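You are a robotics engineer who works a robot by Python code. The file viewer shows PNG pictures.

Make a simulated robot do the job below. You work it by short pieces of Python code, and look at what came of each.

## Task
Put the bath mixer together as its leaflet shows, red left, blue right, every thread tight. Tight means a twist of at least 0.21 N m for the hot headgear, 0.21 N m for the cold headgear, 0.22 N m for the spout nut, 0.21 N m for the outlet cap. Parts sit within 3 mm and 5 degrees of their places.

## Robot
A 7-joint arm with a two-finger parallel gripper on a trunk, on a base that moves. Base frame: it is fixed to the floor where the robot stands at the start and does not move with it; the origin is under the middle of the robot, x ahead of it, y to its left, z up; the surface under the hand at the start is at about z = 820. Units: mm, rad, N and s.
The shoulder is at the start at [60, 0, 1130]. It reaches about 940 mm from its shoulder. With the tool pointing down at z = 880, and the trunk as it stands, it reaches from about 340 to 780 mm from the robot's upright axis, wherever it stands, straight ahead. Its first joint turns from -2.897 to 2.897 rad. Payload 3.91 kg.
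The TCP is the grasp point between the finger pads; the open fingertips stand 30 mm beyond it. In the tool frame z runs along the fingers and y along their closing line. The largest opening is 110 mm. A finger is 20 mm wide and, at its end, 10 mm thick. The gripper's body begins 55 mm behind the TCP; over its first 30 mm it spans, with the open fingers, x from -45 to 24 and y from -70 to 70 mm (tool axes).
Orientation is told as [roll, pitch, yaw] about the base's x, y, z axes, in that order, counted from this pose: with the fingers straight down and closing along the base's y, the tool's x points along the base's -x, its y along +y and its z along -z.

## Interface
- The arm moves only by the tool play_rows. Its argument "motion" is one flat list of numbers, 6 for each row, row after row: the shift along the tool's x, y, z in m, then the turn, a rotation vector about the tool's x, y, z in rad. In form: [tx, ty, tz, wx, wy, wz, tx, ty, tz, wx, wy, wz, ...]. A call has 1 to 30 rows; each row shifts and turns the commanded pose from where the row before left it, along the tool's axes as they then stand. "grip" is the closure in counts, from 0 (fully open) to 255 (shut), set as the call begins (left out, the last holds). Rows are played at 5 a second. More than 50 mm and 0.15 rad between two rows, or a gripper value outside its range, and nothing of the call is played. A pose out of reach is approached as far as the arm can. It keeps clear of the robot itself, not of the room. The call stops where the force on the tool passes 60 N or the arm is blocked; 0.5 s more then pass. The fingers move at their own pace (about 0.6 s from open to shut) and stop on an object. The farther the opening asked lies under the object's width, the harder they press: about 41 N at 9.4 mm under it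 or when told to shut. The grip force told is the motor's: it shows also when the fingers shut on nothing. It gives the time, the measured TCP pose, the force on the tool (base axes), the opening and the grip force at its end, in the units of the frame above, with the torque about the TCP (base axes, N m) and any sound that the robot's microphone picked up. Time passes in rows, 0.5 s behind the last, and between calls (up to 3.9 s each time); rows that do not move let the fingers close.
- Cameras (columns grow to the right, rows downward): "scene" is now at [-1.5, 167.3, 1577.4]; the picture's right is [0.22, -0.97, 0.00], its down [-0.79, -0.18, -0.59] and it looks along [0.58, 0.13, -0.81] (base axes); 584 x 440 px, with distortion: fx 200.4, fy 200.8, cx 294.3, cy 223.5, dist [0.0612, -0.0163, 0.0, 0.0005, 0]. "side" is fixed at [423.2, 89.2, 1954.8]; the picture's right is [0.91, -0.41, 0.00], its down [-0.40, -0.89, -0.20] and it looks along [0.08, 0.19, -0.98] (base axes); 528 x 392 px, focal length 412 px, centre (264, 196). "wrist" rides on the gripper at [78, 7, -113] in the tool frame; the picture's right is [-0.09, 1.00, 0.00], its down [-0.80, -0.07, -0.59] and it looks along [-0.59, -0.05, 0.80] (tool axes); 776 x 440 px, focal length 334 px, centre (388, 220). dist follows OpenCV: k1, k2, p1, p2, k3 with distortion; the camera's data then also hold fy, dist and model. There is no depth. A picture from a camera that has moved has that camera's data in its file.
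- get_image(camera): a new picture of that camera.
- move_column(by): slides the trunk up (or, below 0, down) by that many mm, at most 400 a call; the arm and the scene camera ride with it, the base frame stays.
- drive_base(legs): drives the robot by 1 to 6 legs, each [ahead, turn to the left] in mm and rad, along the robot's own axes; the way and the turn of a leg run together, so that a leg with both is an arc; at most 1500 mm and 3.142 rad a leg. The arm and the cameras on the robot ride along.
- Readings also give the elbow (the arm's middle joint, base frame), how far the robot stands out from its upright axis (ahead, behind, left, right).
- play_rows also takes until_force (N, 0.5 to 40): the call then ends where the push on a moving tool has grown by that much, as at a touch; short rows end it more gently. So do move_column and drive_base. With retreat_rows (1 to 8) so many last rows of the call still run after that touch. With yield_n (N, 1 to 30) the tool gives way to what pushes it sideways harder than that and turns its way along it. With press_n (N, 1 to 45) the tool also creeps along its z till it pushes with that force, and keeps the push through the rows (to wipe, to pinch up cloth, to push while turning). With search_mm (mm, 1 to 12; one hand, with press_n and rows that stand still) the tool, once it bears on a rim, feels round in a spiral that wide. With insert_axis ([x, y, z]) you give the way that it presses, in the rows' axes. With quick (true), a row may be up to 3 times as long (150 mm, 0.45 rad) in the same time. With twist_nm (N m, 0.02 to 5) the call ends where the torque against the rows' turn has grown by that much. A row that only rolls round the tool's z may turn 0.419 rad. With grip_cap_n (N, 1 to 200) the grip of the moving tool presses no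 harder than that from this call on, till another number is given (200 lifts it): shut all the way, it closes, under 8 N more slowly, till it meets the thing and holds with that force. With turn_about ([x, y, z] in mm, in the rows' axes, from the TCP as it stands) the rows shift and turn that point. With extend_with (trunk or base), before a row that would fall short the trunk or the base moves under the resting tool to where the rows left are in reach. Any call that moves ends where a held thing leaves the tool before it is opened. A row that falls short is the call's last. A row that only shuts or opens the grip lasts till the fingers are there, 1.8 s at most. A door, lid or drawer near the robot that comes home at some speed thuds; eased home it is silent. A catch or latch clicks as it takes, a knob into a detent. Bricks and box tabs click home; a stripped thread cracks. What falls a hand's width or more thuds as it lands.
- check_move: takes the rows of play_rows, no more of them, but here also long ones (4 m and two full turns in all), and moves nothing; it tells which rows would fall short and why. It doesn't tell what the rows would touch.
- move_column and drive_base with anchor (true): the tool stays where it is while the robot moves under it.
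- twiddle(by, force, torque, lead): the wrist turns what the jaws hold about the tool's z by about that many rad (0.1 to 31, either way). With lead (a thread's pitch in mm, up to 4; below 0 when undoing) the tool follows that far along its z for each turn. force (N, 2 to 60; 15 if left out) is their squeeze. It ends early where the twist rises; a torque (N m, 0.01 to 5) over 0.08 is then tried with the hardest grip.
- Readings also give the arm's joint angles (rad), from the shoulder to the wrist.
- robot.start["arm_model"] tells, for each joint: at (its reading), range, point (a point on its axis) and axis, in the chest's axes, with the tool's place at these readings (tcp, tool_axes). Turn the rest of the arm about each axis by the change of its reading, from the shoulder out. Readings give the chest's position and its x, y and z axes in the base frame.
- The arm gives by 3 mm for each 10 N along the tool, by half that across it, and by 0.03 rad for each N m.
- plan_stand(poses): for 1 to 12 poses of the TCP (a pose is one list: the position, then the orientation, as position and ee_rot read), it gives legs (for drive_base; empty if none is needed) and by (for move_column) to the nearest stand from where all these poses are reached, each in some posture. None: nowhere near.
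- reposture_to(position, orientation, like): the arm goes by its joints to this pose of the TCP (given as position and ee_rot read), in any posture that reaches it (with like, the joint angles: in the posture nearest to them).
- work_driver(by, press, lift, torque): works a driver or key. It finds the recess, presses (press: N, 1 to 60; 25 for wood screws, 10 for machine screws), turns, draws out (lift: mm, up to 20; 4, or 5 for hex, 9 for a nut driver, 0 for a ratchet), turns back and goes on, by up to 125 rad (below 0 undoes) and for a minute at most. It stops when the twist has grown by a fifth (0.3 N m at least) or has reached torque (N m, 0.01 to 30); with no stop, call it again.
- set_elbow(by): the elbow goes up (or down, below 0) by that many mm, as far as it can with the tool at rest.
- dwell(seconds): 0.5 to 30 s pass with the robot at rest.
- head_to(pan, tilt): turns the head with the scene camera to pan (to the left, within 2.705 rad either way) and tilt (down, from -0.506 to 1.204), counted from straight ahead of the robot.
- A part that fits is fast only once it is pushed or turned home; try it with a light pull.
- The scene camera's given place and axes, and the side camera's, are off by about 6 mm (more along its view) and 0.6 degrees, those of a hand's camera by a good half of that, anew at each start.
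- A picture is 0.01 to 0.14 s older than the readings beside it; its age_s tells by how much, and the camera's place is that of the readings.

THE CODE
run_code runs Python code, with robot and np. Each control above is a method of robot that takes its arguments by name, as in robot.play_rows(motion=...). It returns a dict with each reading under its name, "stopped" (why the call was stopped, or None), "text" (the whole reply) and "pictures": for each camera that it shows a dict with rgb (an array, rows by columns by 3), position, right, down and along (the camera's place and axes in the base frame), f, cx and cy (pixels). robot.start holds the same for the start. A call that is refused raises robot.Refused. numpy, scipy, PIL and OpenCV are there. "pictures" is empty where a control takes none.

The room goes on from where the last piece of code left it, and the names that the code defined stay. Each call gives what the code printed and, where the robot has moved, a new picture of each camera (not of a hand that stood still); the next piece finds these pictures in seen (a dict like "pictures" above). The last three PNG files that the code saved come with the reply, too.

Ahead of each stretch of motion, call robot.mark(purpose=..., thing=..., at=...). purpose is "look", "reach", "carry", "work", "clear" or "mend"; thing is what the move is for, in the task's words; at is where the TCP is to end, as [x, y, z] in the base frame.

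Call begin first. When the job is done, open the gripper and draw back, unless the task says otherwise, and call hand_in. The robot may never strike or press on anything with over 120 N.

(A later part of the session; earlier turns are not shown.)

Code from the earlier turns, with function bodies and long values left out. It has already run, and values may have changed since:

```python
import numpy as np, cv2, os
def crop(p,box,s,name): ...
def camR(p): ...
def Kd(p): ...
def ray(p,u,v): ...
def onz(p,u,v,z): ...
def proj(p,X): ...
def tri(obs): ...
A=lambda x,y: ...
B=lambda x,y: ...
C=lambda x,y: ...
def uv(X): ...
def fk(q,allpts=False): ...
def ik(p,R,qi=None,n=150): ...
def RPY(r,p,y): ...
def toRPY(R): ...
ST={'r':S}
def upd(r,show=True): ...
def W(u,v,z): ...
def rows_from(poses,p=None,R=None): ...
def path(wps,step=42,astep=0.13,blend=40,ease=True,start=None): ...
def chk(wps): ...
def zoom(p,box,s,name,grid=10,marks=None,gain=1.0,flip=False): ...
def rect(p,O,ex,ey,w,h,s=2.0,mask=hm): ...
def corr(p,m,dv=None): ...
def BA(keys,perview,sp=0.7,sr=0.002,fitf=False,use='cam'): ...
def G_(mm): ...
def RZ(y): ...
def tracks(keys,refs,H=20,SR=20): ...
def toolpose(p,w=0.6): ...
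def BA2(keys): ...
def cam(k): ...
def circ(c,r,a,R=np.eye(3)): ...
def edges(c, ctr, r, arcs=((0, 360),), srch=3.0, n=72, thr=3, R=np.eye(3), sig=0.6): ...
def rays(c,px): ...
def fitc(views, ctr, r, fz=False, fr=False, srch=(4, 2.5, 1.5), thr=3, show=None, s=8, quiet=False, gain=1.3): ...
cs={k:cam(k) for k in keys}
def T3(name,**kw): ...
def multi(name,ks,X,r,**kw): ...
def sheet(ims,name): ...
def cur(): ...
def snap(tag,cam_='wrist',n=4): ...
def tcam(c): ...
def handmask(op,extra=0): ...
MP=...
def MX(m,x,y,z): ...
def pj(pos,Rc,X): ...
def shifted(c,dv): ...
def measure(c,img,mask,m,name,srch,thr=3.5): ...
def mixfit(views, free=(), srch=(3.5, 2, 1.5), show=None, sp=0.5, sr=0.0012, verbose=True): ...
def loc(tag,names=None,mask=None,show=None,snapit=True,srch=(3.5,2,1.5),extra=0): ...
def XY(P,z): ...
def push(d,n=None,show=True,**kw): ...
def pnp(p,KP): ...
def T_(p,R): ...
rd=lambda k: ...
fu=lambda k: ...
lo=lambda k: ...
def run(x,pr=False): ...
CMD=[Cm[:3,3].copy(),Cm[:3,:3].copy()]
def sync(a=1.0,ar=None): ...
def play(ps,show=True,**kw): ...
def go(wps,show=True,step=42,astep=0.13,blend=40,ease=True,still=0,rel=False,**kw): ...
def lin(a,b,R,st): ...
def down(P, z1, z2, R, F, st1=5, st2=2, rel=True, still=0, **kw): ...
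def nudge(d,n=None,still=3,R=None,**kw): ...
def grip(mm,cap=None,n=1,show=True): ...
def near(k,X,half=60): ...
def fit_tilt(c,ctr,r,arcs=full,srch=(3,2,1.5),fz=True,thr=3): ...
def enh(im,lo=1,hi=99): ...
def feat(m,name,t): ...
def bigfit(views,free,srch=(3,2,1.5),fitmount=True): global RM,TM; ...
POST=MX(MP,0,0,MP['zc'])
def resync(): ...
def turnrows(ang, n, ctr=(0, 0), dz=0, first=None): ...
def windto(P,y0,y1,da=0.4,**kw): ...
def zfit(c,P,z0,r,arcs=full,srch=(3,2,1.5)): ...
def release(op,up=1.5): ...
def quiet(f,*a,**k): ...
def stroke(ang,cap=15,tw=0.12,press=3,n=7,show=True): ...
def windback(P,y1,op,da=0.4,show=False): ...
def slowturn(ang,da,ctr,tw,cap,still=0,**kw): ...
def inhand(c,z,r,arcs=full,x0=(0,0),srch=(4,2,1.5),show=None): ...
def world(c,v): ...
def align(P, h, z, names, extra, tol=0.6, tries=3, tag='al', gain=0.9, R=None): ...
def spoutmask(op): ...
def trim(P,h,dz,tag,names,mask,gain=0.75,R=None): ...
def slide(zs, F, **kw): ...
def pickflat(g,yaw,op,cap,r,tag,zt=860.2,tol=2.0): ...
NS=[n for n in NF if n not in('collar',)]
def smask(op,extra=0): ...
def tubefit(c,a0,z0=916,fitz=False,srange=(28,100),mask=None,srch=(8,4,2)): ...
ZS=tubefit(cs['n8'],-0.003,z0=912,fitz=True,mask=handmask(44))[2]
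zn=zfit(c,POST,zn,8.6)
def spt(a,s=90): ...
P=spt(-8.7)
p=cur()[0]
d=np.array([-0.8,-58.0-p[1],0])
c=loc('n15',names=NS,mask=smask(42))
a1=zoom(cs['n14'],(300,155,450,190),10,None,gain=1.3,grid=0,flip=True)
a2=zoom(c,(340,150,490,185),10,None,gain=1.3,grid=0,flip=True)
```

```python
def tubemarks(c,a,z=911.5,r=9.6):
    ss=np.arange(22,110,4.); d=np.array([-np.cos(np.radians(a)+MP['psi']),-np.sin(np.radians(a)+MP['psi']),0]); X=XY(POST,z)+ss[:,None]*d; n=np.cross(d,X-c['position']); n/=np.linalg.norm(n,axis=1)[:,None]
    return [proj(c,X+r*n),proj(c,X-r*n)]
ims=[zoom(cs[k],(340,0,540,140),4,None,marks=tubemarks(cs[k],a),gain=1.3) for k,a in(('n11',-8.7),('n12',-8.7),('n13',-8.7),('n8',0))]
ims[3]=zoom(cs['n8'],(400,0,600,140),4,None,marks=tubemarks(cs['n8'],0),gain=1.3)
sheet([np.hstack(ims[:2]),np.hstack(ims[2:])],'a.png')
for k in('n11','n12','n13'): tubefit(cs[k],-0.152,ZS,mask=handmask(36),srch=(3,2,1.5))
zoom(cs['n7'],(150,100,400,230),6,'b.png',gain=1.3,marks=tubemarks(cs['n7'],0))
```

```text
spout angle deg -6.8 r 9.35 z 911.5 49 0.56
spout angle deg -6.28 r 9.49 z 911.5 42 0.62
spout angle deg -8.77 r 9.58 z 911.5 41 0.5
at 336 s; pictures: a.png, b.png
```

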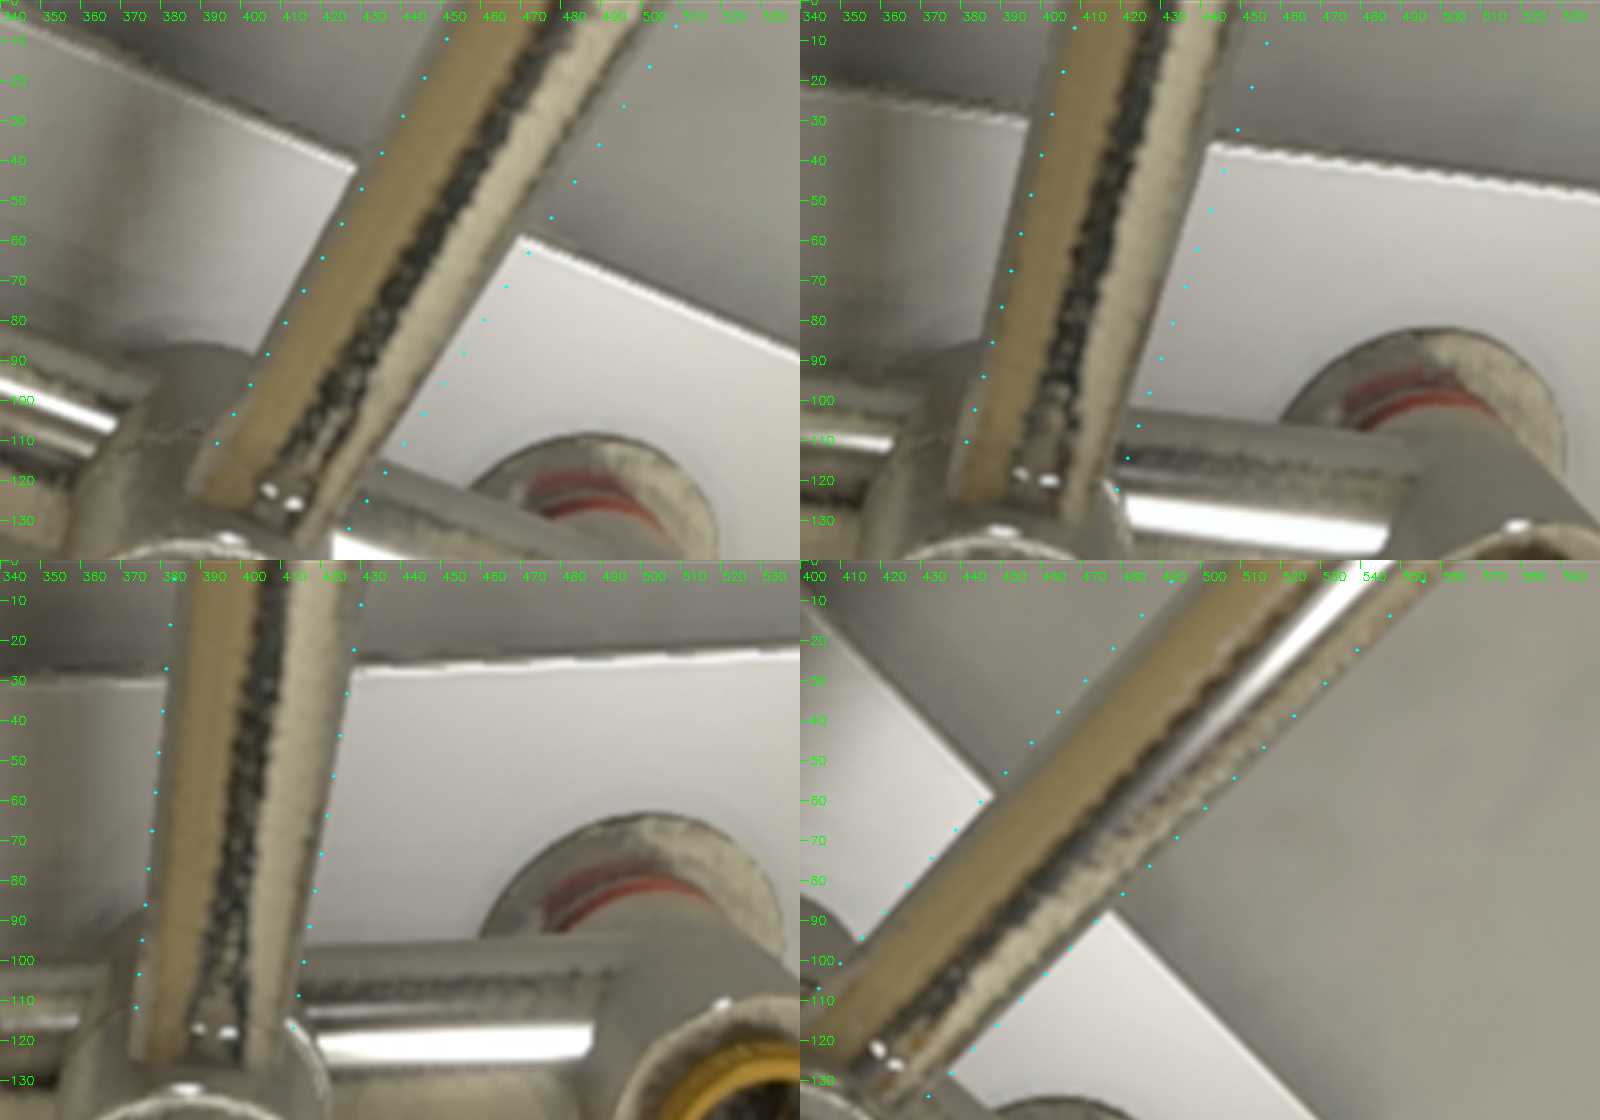

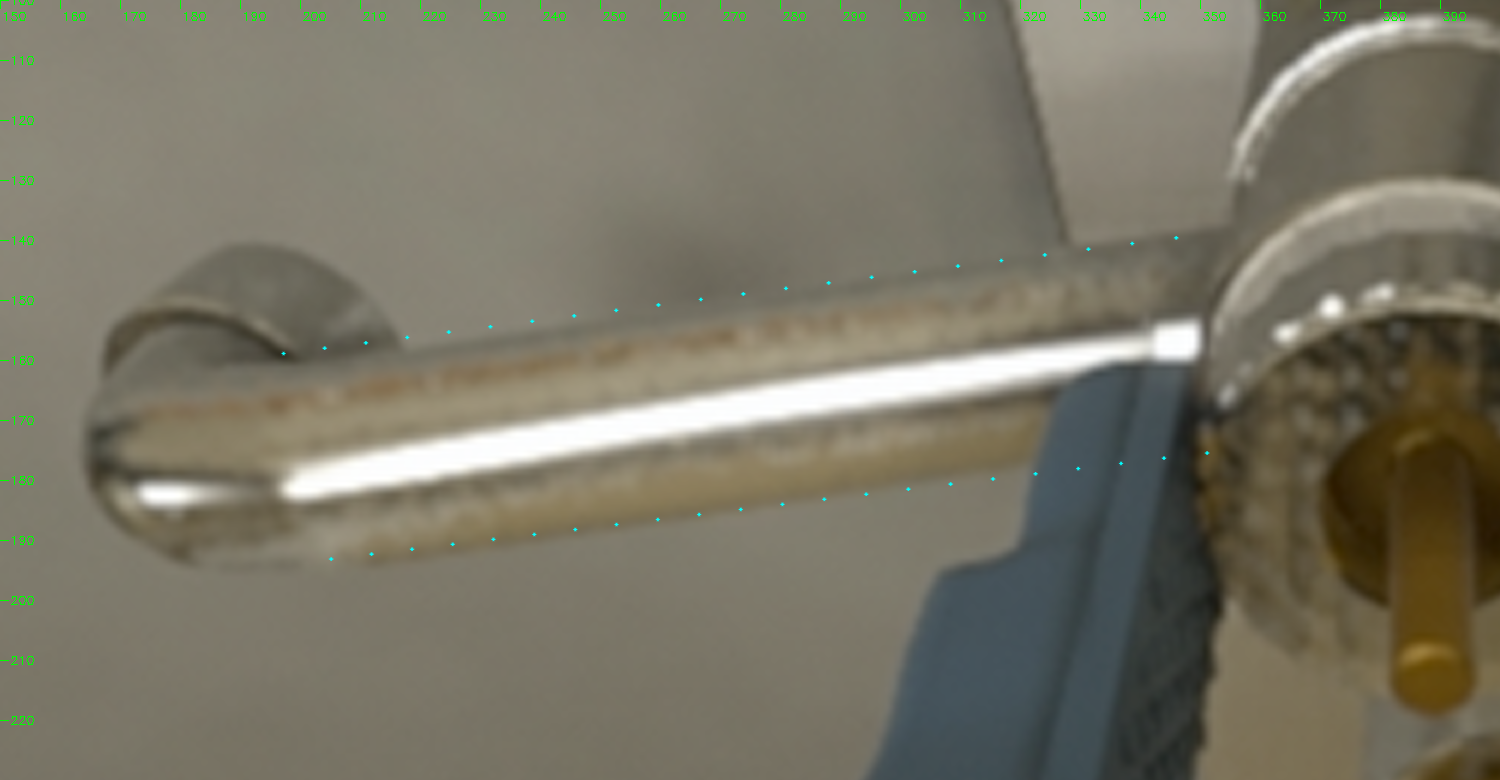

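```python
CMD[0]=cur()[0]; CMD[1]=RZ(0)
robot.mark(purpose='mend',thing='spout nut',at=XY(POST,962.5).tolist())
p=cur()[0]
go([(p+[4,5,34],RZ(0)),(XY(POST,972)+[-14,0,0],RZ(-0.2)),(XY(POST,962.8),RZ(-0.25))],step=24,blend=8,grip=G_(46))
c=loc('n16',names=NS,mask=handmask(46,(20,-20,-34))); tubefit(c,-0.152,ZS,mask=handmask(46),srch=(4,2,1.5))
d=c['R'].T@(XY(POST,c['tcp'][2])-c['tcp']); print(d)
if abs(d[1])>1.0: nudge(0.7*c['R']@np.array([d[0],d[1],0]),still=0,show=False); d=d*0.3
grip(0,cap=30,show=False)
r=slowturn(-0.5,-0.0625,[d[0],0],0.8,30)
c=loc('n17',names=NS,mask=handmask(35,(20,-20,-34))); tubefit(c,-0.12,ZS,mask=handmask(36),srch=(10,4,2,1.5))
zoom(c,(330,0,530,240),4,'a.png',gain=1.3,marks=tubemarks(c,-8.7))
```

```text
t 337.5 stop: None pos [773.7, -46.0, 962.3] rot [0.0, 0.001, -0.248] F [0.1, 0.1, -0.2] T [0.03, 0.01, -0.01] open 45.8 ff 0.1
   > joints allow a turn about the tool's z of: [3.491, -3.665]
   meas-aim [-0.11 -1.22 -0.5 ] [0.25 0.97 2.  ] q [0.332, 0.698, -0.091, 1.363, 0.066, 1.084, 0.042]
n 373 med px 0.2
   n16 [-0.28 -0.24  0.13  0.55  1.44 -0.14]
   tcp [773.48 -45.94 961.9 ] rpy mrad [   0.81    3.62 -248.37]
spout angle deg -9.3 r 8.44 z 911.5 42 0.49
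[-0.04  1.21  0.  ]
t 341.1 stop: None pos [775.0, -44.6, 962.3] rot [0.003, -0.006, 0.239] F [2.6, 2.4, 0.8] T [0.17, -0.02, -0.3] open 33.4 ff 21.4
   > joints allow a turn about the tool's z of: [4.014, -3.142]
n 442 med px 0.22
   n17 [-0.13 -0.17  0.63 -0.42  1.87  0.14]
   tcp [774.04 -44.82 962.38] rpy mrad [  2.48  -3.41 238.47]
spout angle deg -7.25 r 9.36 z 911.5 43 0.61
at 341 s; pictures: scene, wrist, side, a.png
```

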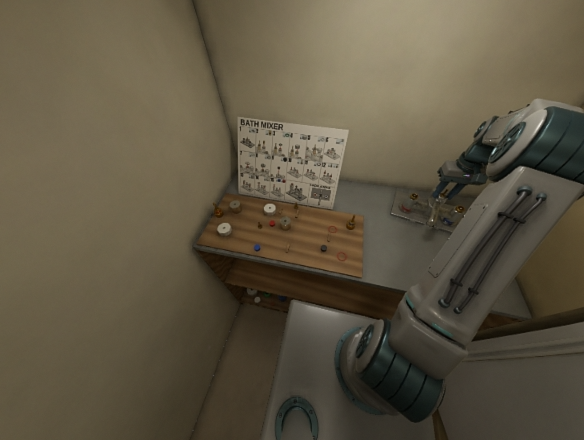

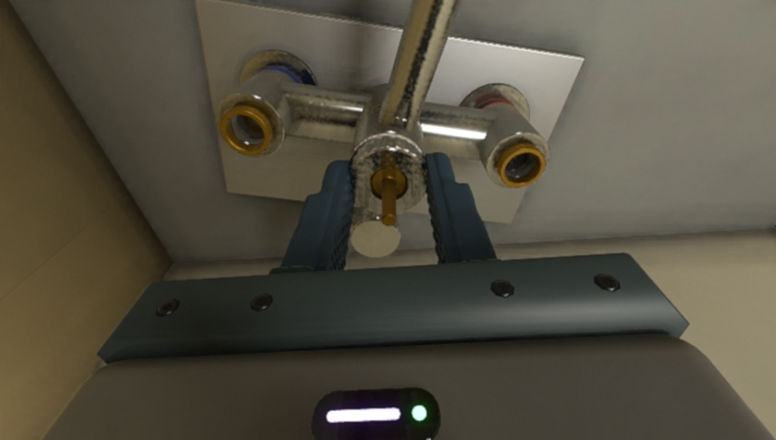

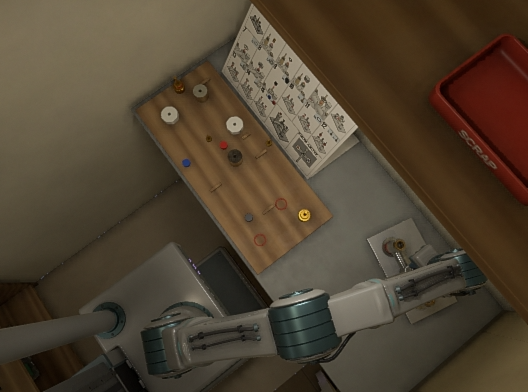

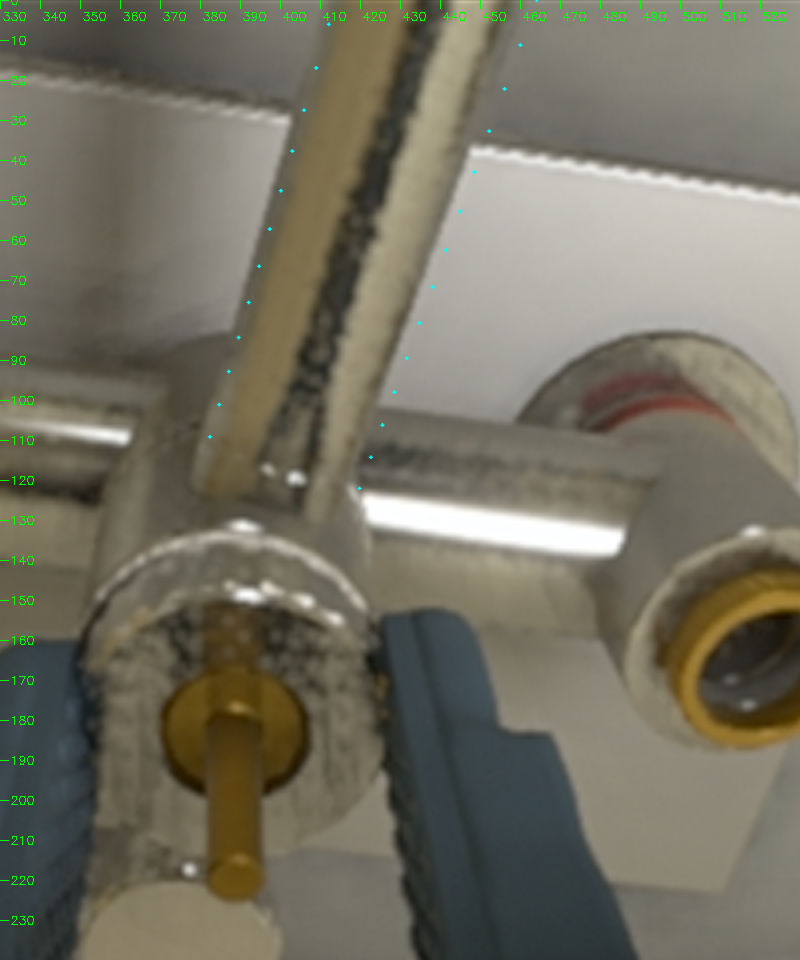

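```python
d=c['R'].T@(XY(POST,c['tcp'][2])-c['tcp']); print(d)
r=slowturn(-0.45,-0.075,d[:2],0.9,200)
c=loc('n18',names=NS,mask=handmask(35,(20,-20,-34))); tubefit(c,-0.12,ZS,mask=handmask(36),srch=(10,4,2,1.5))
ims=[zoom(cs[k],(340,115,440,225),6,None,gain=1.3) for k in('n13','n16','n17')]+[zoom(c,(340,115,440,225),6,None,gain=1.3)]
sheet([np.hstack(ims[:2]),np.hstack(ims[2:])],'a.png')
zoom(c,(330,0,600,240),4,'b.png',gain=1.3,marks=tubemarks(c,-7))
```

```text
[ 0.22  0.1  -0.  ]
t 342.8 stop: None pos [775.0, -44.4, 962.4] rot [0.001, -0.002, 0.689] F [0.2, 3.3, 0.3] T [-0.02, -0.13, -0.17] open 33.3 ff 40.0
   > joints allow a turn about the tool's z of: [4.363, -2.618]
n 305 med px 0.22
   n18 [-0.89 -0.46 -0.08  1.05  1.53  0.28]
   tcp [774.41 -44.51 962.12] rpy mrad [  3.93  -0.72 690.11]
spout angle deg -6.02 r 8.98 z 911.5 60 0.96
at 343 s; pictures: scene, wrist, side, a.png, b.png
```

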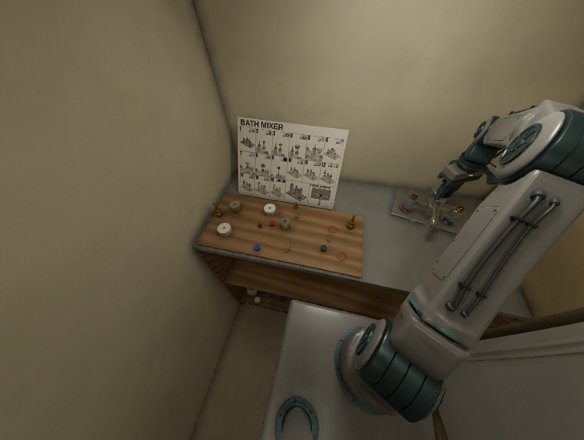

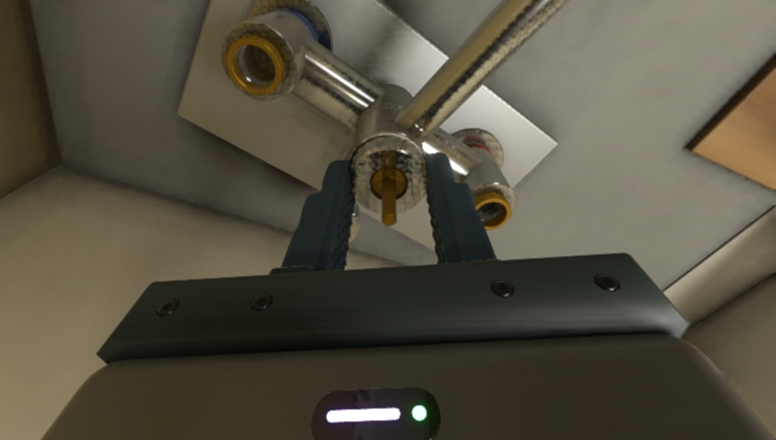

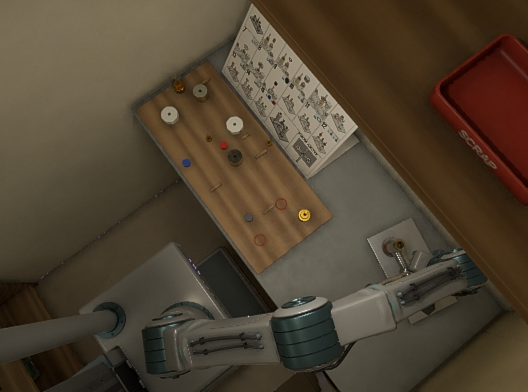

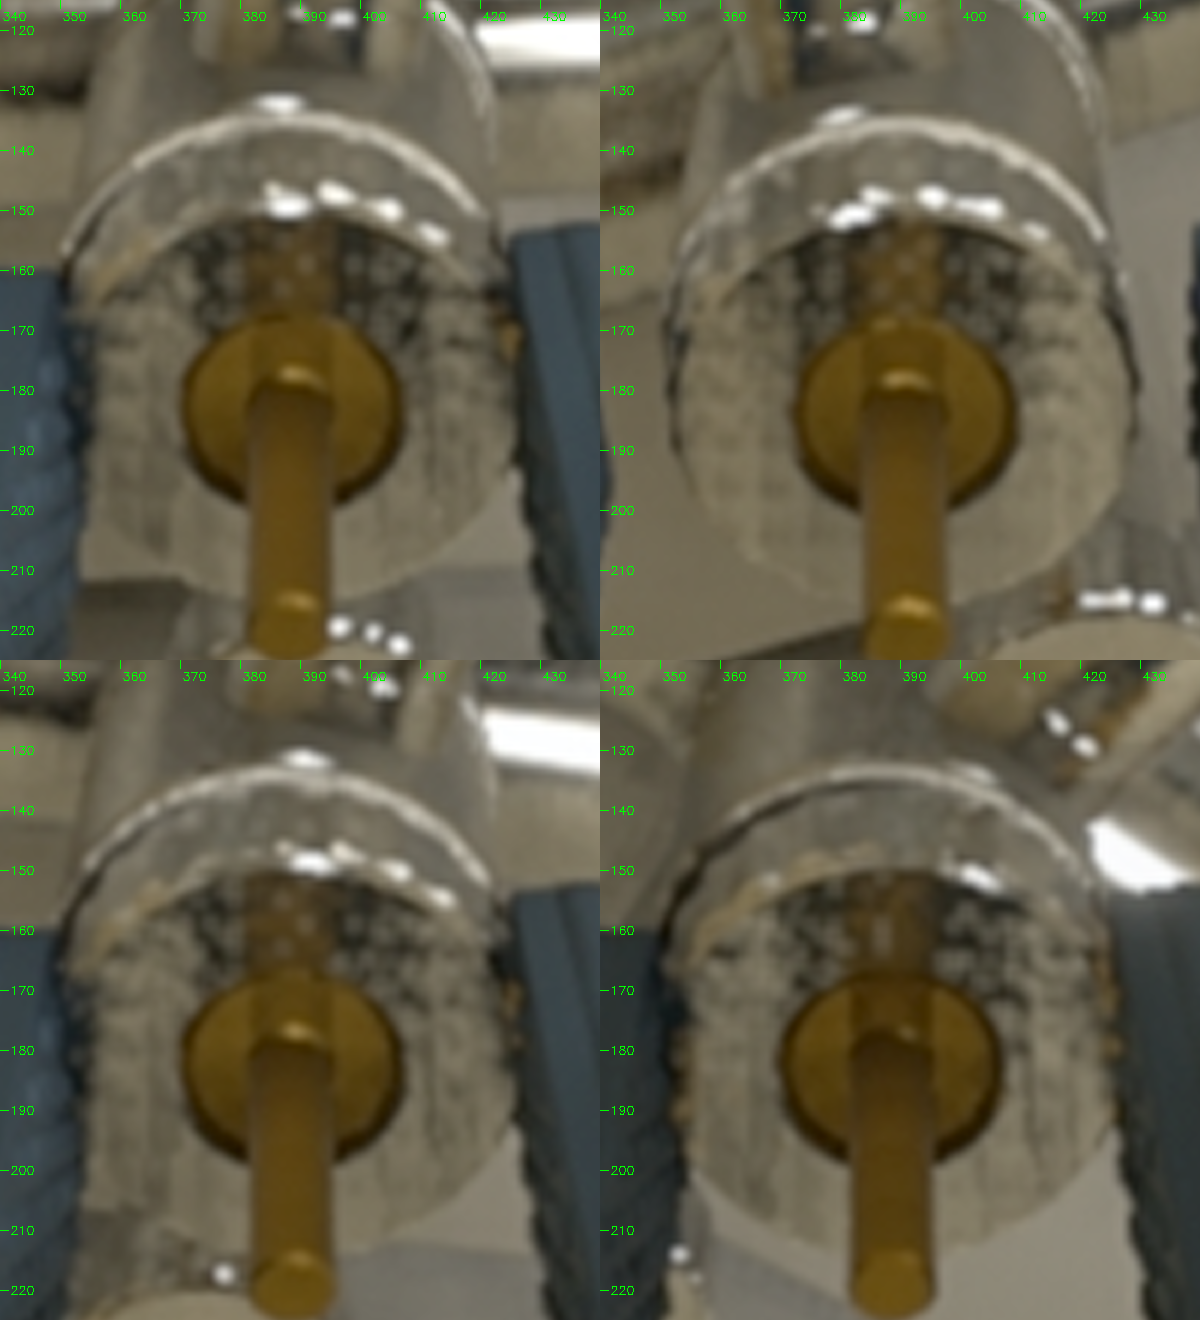

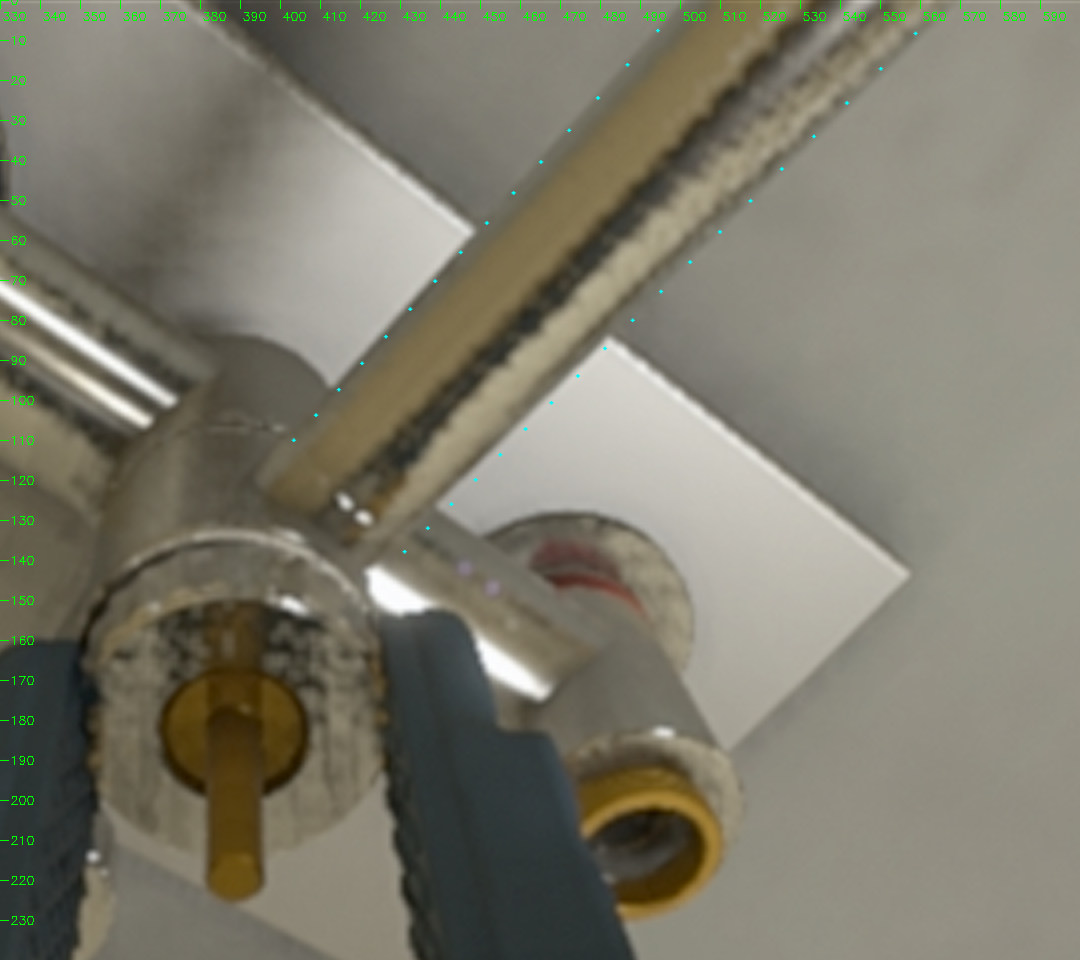

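```python
d=c['R'].T@(XY(POST,c['tcp'][2])-c['tcp'])
r=slowturn(-0.4,-0.1,d[:2],0.9,200)
c=loc('n19',names=NS,mask=handmask(35,(20,-20,-34))); a=np.degrees(tubefit(c,-0.09,ZS,mask=handmask(36),srch=(10,4,2,1.5))[0])
CMD[0]=cur()[0]; CMD[1]=RZ(-0.25+0.5+0.45+0.4)
robot.mark(purpose='mend',thing='spout',at=XY(spt(3)+[0,-10,0],936).tolist())
grip(46,show=False)
P=spt(-5.5)
go([(XY(POST,973),RZ(0.75)),(XY(POST,976)+[-10,0,0],RZ(0.15)),(XY(P,968)+[12,-3,0],RZ(0)),(XY(P,936)+[0,-4,0],RZ(0))],step=26,blend=10,grip=G_(44))
c=loc('n20',names=NS,mask=smask(44)); a=np.degrees(tubefit(c,np.radians(a),ZS,srange=(26,90),mask=handmask(44),srch=(8,4,2,1.5))[0])
zoom(c,(250,0,530,280),4,'a.png',gain=1.3,marks=tubemarks(c,a))
```

```text
t 344.1 stop: None pos [774.9, -44.3, 962.4] rot [0.001, 0.0, 1.098] F [-0.6, 3.6, -0.2] T [0.02, 0.04, -0.07] open 33.3 ff 39.7
   > joints allow a turn about the tool's z of: [4.887, -2.269]
n 201 med px 0.19
   n19 [ 0.18 -0.08 -0.03  1.77  0.82  0.12]
   tcp [774.41 -43.99 961.83] rpy mrad [   3.82   -1.56 1098.72]
spout angle deg -4.92 r 8.46 z 911.5 72 1.11
t 347.7 stop: None pos [684.3, -42.4, 936.9] rot [-0.004, -0.005, 0.002] F [0.2, 0.7, -0.5] T [0.02, 0.01, 0.0] open 44.6 ff 0.1
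   > joints allow a turn about the tool's z of: [4.014, -3.665]
   meas-aim [ 0.18 -1.16  0.9 ] [-3.99 -5.    1.99] q [0.38, 0.513, -0.038, 1.773, 0.023, 0.848, -0.208]
n 100 med px 0.07
   n20 [ 0.   -0.17 -0.62 -0.13  0.48 -0.41]
   tcp [683.44 -42.85 936.35] rpy mrad [-3.05 -4.52  2.81]
spout angle deg -4.07 r 9.75 z 911.5 50 0.41
at 348 s; pictures: scene, wrist, side, a.png
```

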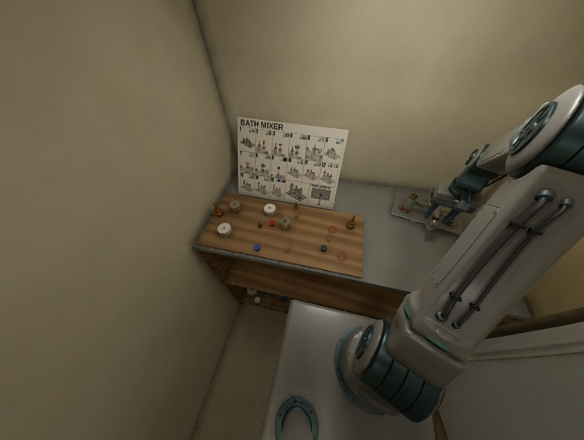

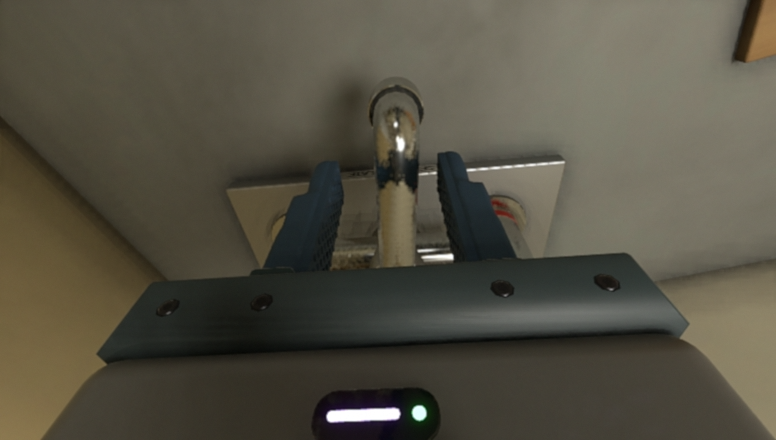

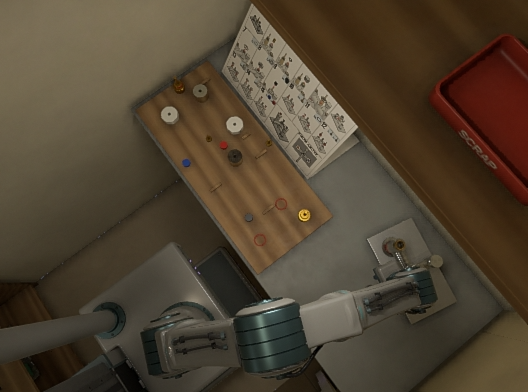

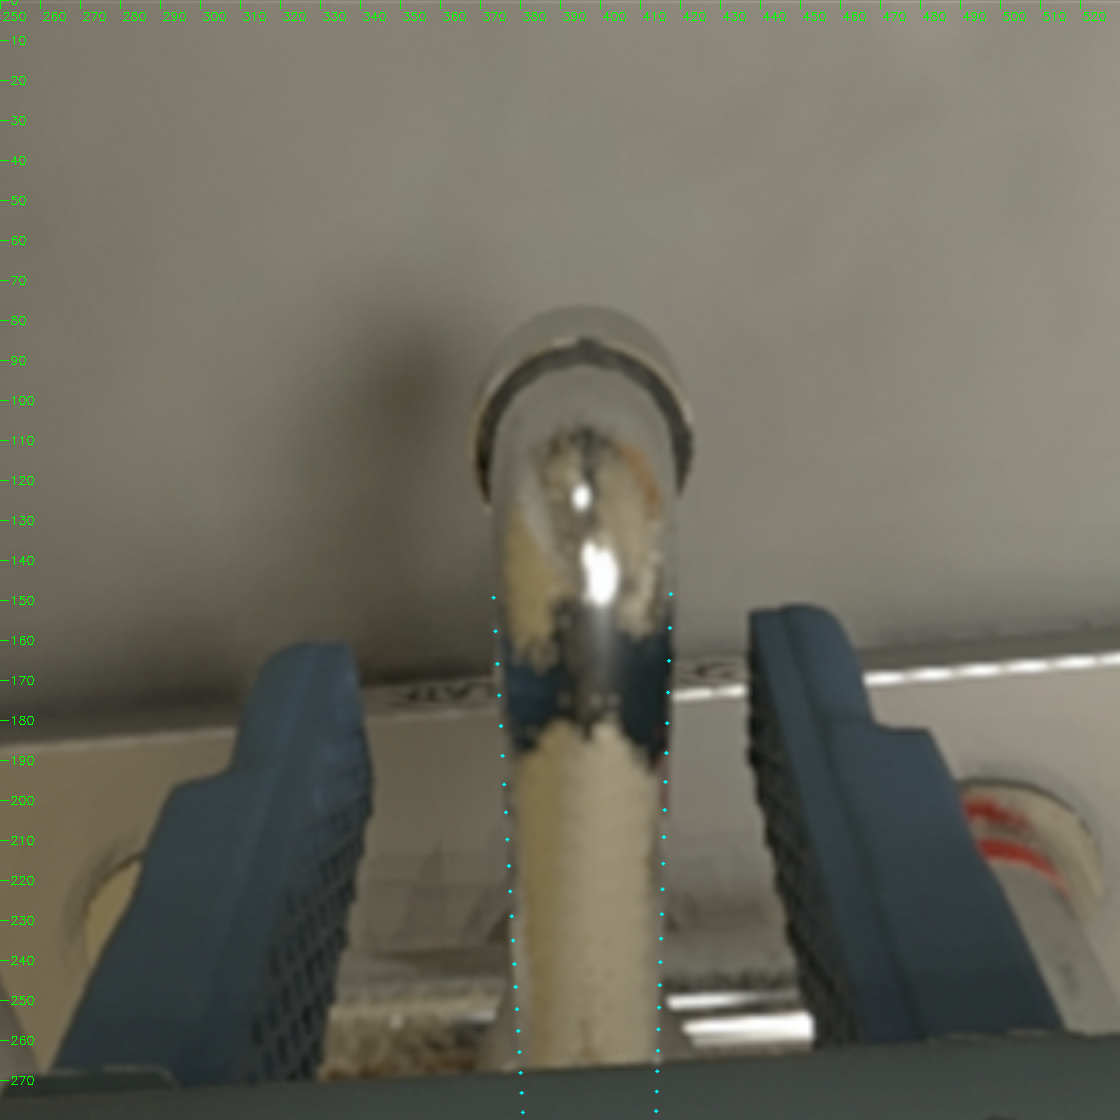

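```python
import inspect
print(CMD[0], toRPY(CMD[1]) if 'toRPY' in globals() else None)
print(cur())
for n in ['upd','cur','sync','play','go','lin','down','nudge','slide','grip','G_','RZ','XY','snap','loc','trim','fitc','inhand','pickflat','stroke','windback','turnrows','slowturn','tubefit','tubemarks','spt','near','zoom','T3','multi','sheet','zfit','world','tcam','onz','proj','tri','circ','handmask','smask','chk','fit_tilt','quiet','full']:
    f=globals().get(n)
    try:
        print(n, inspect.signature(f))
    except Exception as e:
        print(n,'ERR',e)
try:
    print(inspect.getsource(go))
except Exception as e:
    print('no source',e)
```

```text
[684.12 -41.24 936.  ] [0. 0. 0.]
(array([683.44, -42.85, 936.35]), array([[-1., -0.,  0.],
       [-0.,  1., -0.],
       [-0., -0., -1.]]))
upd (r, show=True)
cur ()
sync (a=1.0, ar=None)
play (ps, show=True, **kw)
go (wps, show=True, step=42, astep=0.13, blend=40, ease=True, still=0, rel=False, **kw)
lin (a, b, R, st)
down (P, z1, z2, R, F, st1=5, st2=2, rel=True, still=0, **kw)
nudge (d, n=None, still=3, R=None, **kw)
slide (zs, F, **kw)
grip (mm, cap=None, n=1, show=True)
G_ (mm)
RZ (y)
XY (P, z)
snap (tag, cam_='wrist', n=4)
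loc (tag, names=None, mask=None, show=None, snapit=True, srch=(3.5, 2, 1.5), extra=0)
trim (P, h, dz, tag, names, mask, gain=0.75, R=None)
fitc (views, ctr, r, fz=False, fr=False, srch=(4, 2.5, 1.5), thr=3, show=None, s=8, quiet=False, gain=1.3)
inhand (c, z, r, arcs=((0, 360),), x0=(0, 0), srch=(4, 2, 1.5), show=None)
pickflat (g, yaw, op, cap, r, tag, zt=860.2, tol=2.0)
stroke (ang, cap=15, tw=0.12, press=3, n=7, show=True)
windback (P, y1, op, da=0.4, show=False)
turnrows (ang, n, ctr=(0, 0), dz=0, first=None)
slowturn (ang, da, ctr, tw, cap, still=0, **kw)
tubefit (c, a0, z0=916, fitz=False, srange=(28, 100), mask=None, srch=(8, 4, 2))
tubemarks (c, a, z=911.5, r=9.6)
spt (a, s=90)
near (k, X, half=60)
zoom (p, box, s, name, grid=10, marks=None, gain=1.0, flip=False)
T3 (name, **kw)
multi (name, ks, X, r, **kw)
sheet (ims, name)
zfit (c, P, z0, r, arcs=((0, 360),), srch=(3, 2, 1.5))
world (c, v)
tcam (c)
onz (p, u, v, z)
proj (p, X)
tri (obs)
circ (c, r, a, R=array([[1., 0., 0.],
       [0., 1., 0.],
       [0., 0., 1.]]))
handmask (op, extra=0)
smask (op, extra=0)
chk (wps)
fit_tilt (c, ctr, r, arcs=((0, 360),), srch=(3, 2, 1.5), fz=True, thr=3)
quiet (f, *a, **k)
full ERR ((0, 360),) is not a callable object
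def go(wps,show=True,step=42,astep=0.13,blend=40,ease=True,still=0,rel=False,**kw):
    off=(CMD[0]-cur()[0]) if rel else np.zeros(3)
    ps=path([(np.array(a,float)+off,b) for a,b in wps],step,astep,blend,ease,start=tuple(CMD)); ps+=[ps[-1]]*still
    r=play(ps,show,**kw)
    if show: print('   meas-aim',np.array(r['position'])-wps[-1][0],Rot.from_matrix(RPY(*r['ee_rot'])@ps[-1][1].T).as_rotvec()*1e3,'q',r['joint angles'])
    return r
at 348 s; pictures: none, as the robot has not moved
```

```python
c=snap('n21'); print(c['tcp'],ST['r']['opening'])
x=tubefit(c,np.radians(-4),ZS,srange=(26,90),mask=handmask(44.6),srch=(8,4,2,1.5))
zoom(c,(0,0,776,440),1.5,'a.png',grid=50,marks=tubemarks(c,np.degrees(x[0])))
print(spt(-4.07),spt(3),spt(0))
```

```text
[683.44 -42.68 936.96] 44.6
spout angle deg -4.34 r 9.75 z 911.5 50 0.49
[683.96 -39.49 911.5 ] [684.   -50.58 911.5 ] [683.82 -45.88 911.5 ]
at 348 s; pictures: a.png
```

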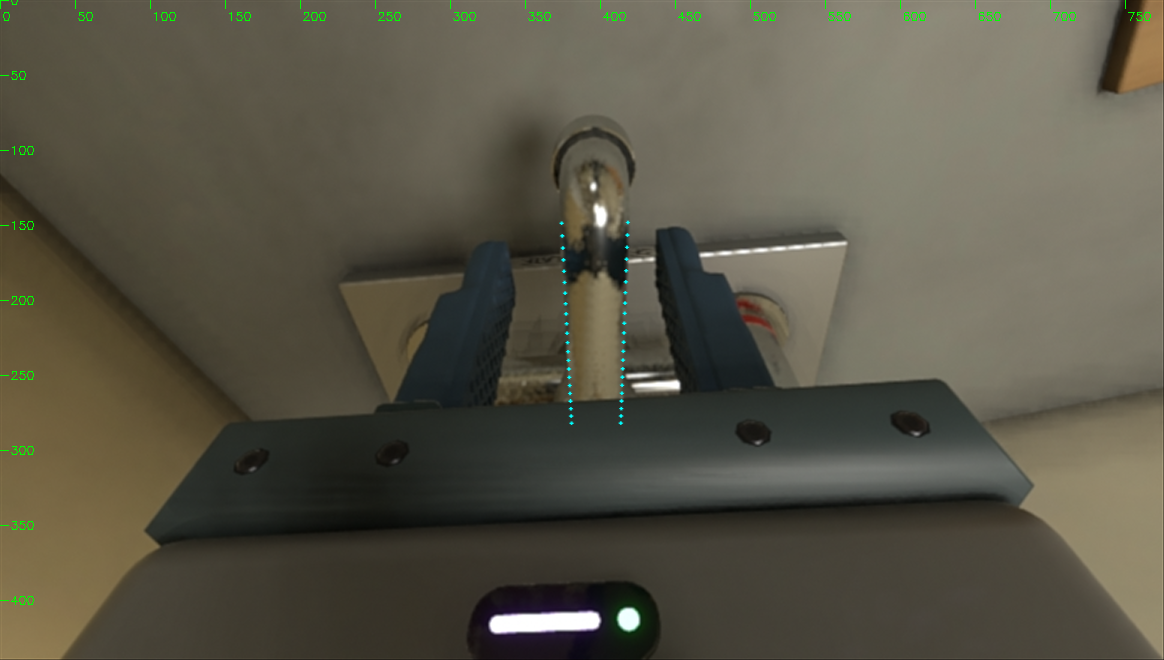

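```python
robot.mark(purpose='mend',thing='spout',at=[683.5,-63,936.5])
a=CMD[0].copy()
ps=lin(a,a+[0,-8,0],CMD[1],4)+lin(a+[0,-8,0],a+[0,-20,0],CMD[1],2); ps+=[ps[-1]]*2
r=play(ps,until_force=16)
c=snap('n22'); print(c['tcp'])
x=tubefit(c,np.radians(2),ZS,srange=(26,90),mask=handmask(44.6),srch=(8,4,2,1.5))
zoom(c,(200,50,600,300),3,'a.png',grid=50,marks=tubemarks(c,np.degrees(x[0])))
```

```text
t 349.9 stop: None pos [682.5, -59.2, 938.3] rot [0.002, -0.001, 0.005] F [-0.6, 5.0, 1.0] T [0.11, 0.02, 0.12] open 45.2 ff 3.0
   > mean force: [-1.33, 5.93, 0.16]
   > joints allow a turn about the tool's z of: [4.014, -3.665]
[681.92 -59.97 937.66]
spout angle deg 0.66 r 9.76 z 911.5 39 0.39
at 350 s; pictures: scene, wrist, side, a.png
```

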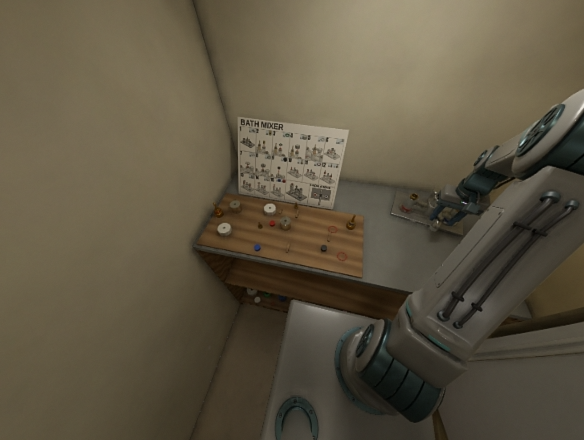

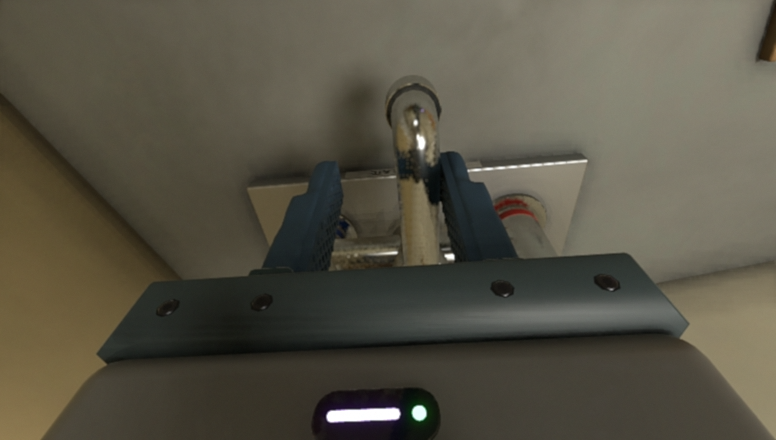

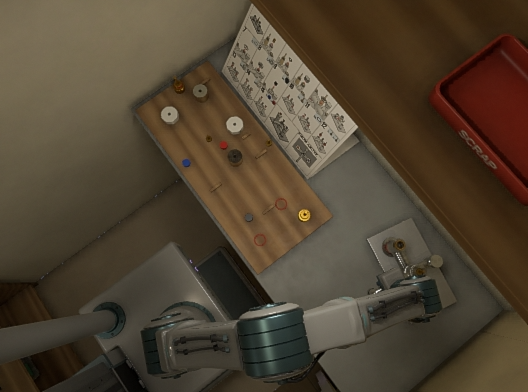

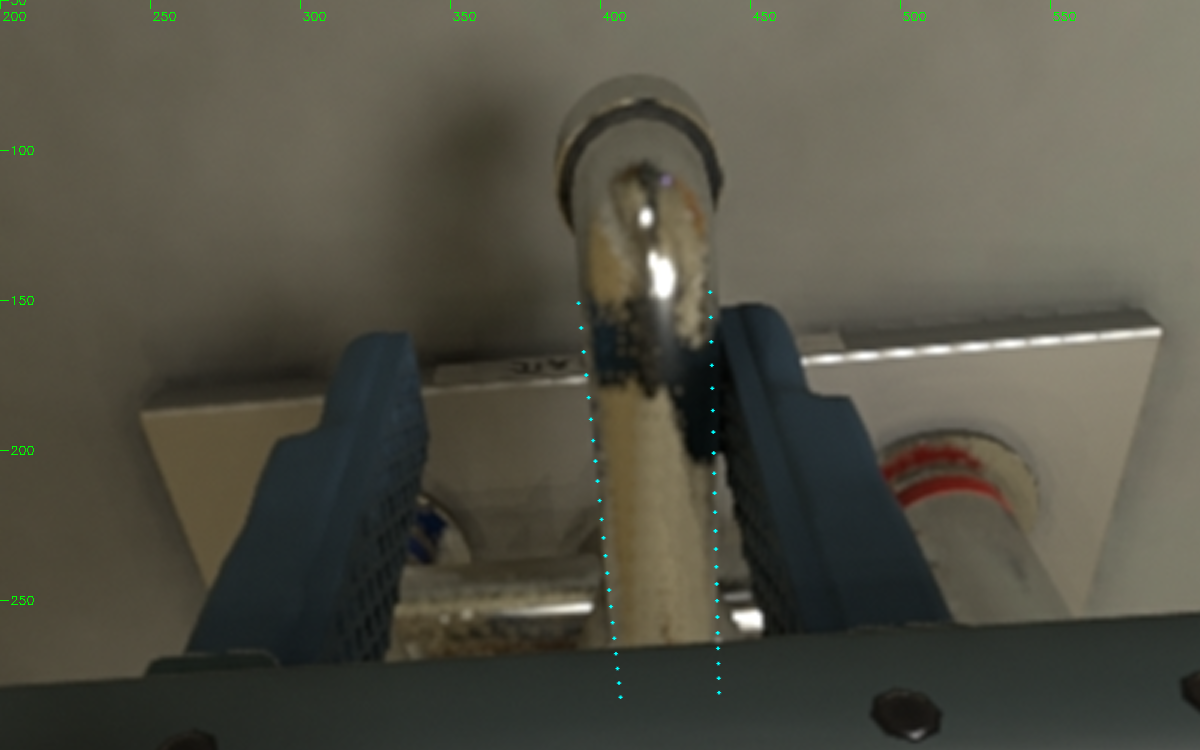

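```python
r=nudge([0,-3.6,0],n=2,still=2,until_force=14)
c=snap('n23'); print(c['tcp'])
x=tubefit(c,np.radians(3),ZS,srange=(26,90),mask=handmask(44.6),srch=(6,4,2,1.5))
zoom(c,(200,50,600,300),3,'a.png',grid=50,marks=tubemarks(c,np.degrees(x[0])))
```

```text
t 350.9 stop: None pos [682.6, -63.0, 937.6] rot [0.0, -0.003, 0.008] F [-1.6, 6.0, 0.7] T [0.11, 0.06, 0.1] open 45.2 ff 3.3
   > mean force: [-0.98, 6.1, 0.93]
   > joints allow a turn about the tool's z of: [4.014, -3.665]
[682.35 -63.08 937.27]
spout angle deg 1.66 r 11.31 z 911.5 29 0.28
at 351 s; pictures: scene, wrist, side, a.png
```

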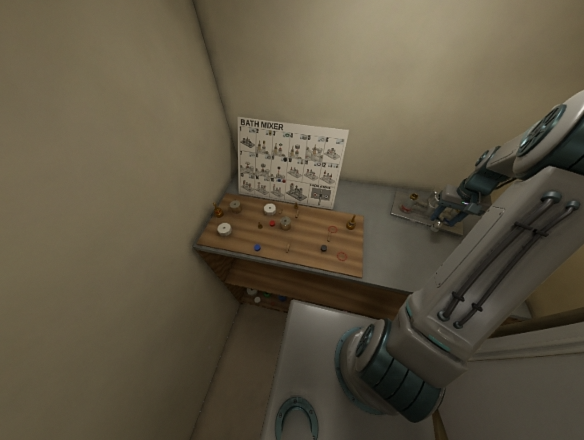

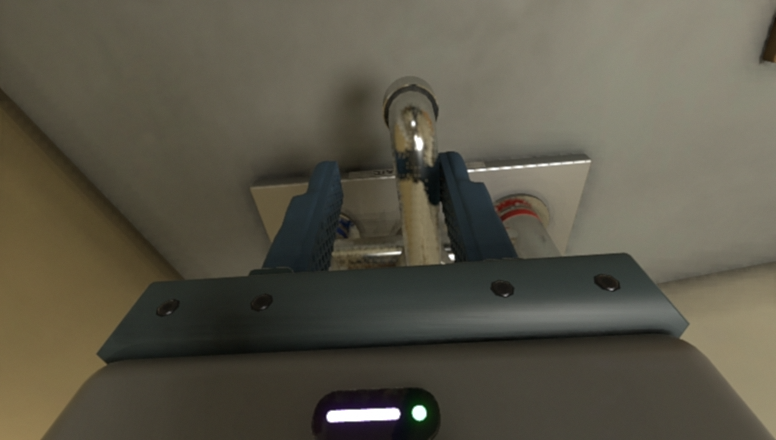

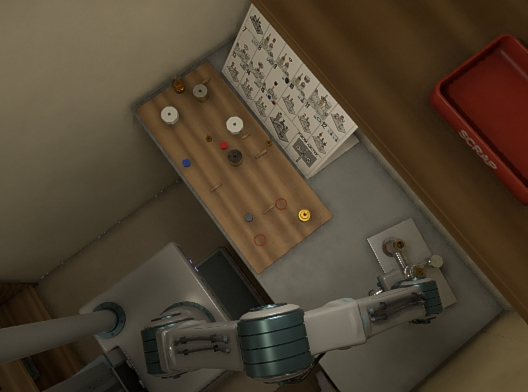

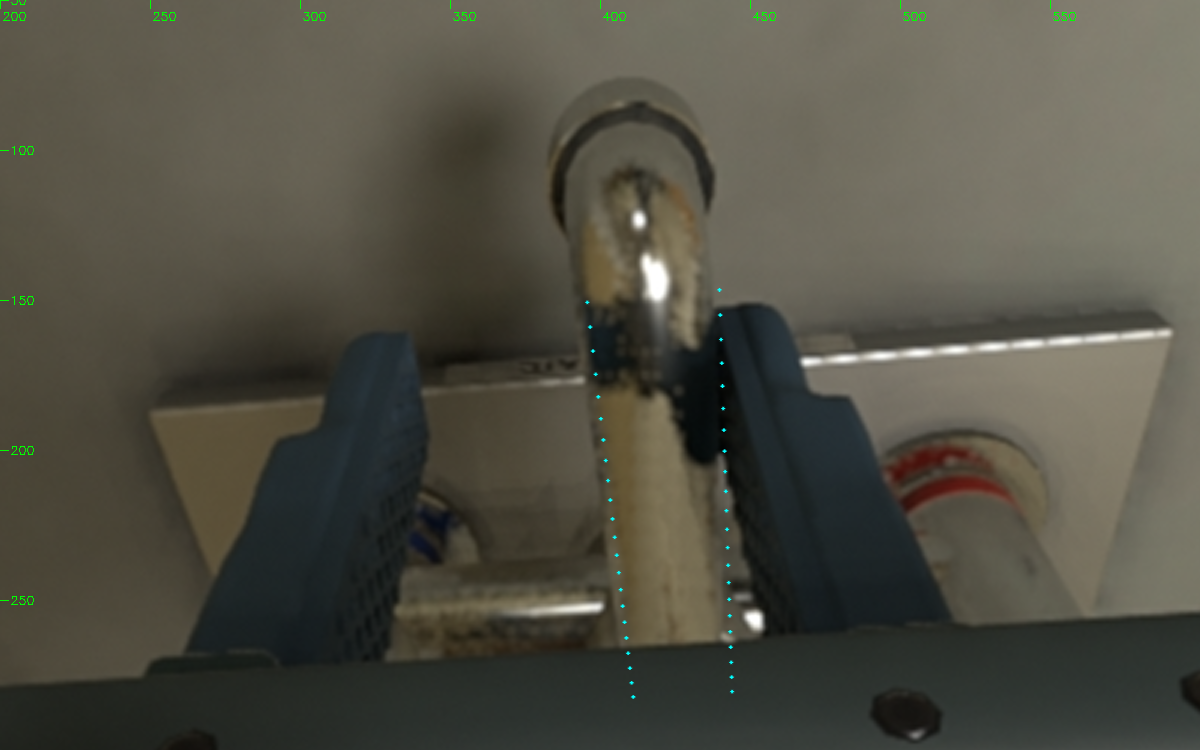

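```python
robot.mark(purpose='mend',thing='spout nut',at=[float(POST[0]),float(POST[1]),962.5])
p=CMD[0].copy()
r=go([(p+[2,6,10],RZ(0)),(np.array([700,-50,978.]),RZ(0.1)),(XY(POST,980),RZ(0.6)),(XY(POST,973),RZ(0.7))],step=25,blend=15,grip=G_(47))
c=snap('n24')
x=tubefit(c,np.radians(3),ZS,srange=(30,100),mask=handmask(47),srch=(6,4,2,1.5))
c=loc('n24',names=NS,mask=handmask(47),snapit=False,show='b.png')
x=tubefit(c,np.radians(3),ZS,srange=(30,100),mask=handmask(47),srch=(6,4,2,1.5))
zoom(c,(150,0,650,300),2.5,'a.png',grid=50,marks=tubemarks(c,np.degrees(x[0])))
```

```text
t 352.9 stop: None pos [772.1, -45.6, 973.3] rot [-0.002, -0.003, 0.702] F [-0.2, -0.7, 0.0] T [-0.01, -0.01, -0.01] open 47.5 ff 0.0
   > joints allow a turn about the tool's z of: [4.363, -2.618]
   meas-aim [-1.71 -0.82  0.3 ] [ 0.41 -3.58  2.  ] q [0.461, 0.681, 0.117, 1.363, -0.08, 1.1, -0.81]
spout angle deg 2.76 r 9.03 z 911.5 52 0.86
n 331 med px 0.22
   n24 [ 0.46  0.72 -0.39  1.37  1.01  0.61]
   tcp [772.23 -45.49 973.02] rpy mrad [ -0.38  -3.56 702.57]
spout angle deg 2.04 r 9.08 z 911.5 52 0.59
at 353 s; pictures: scene, wrist, side, b.png, a.png
```

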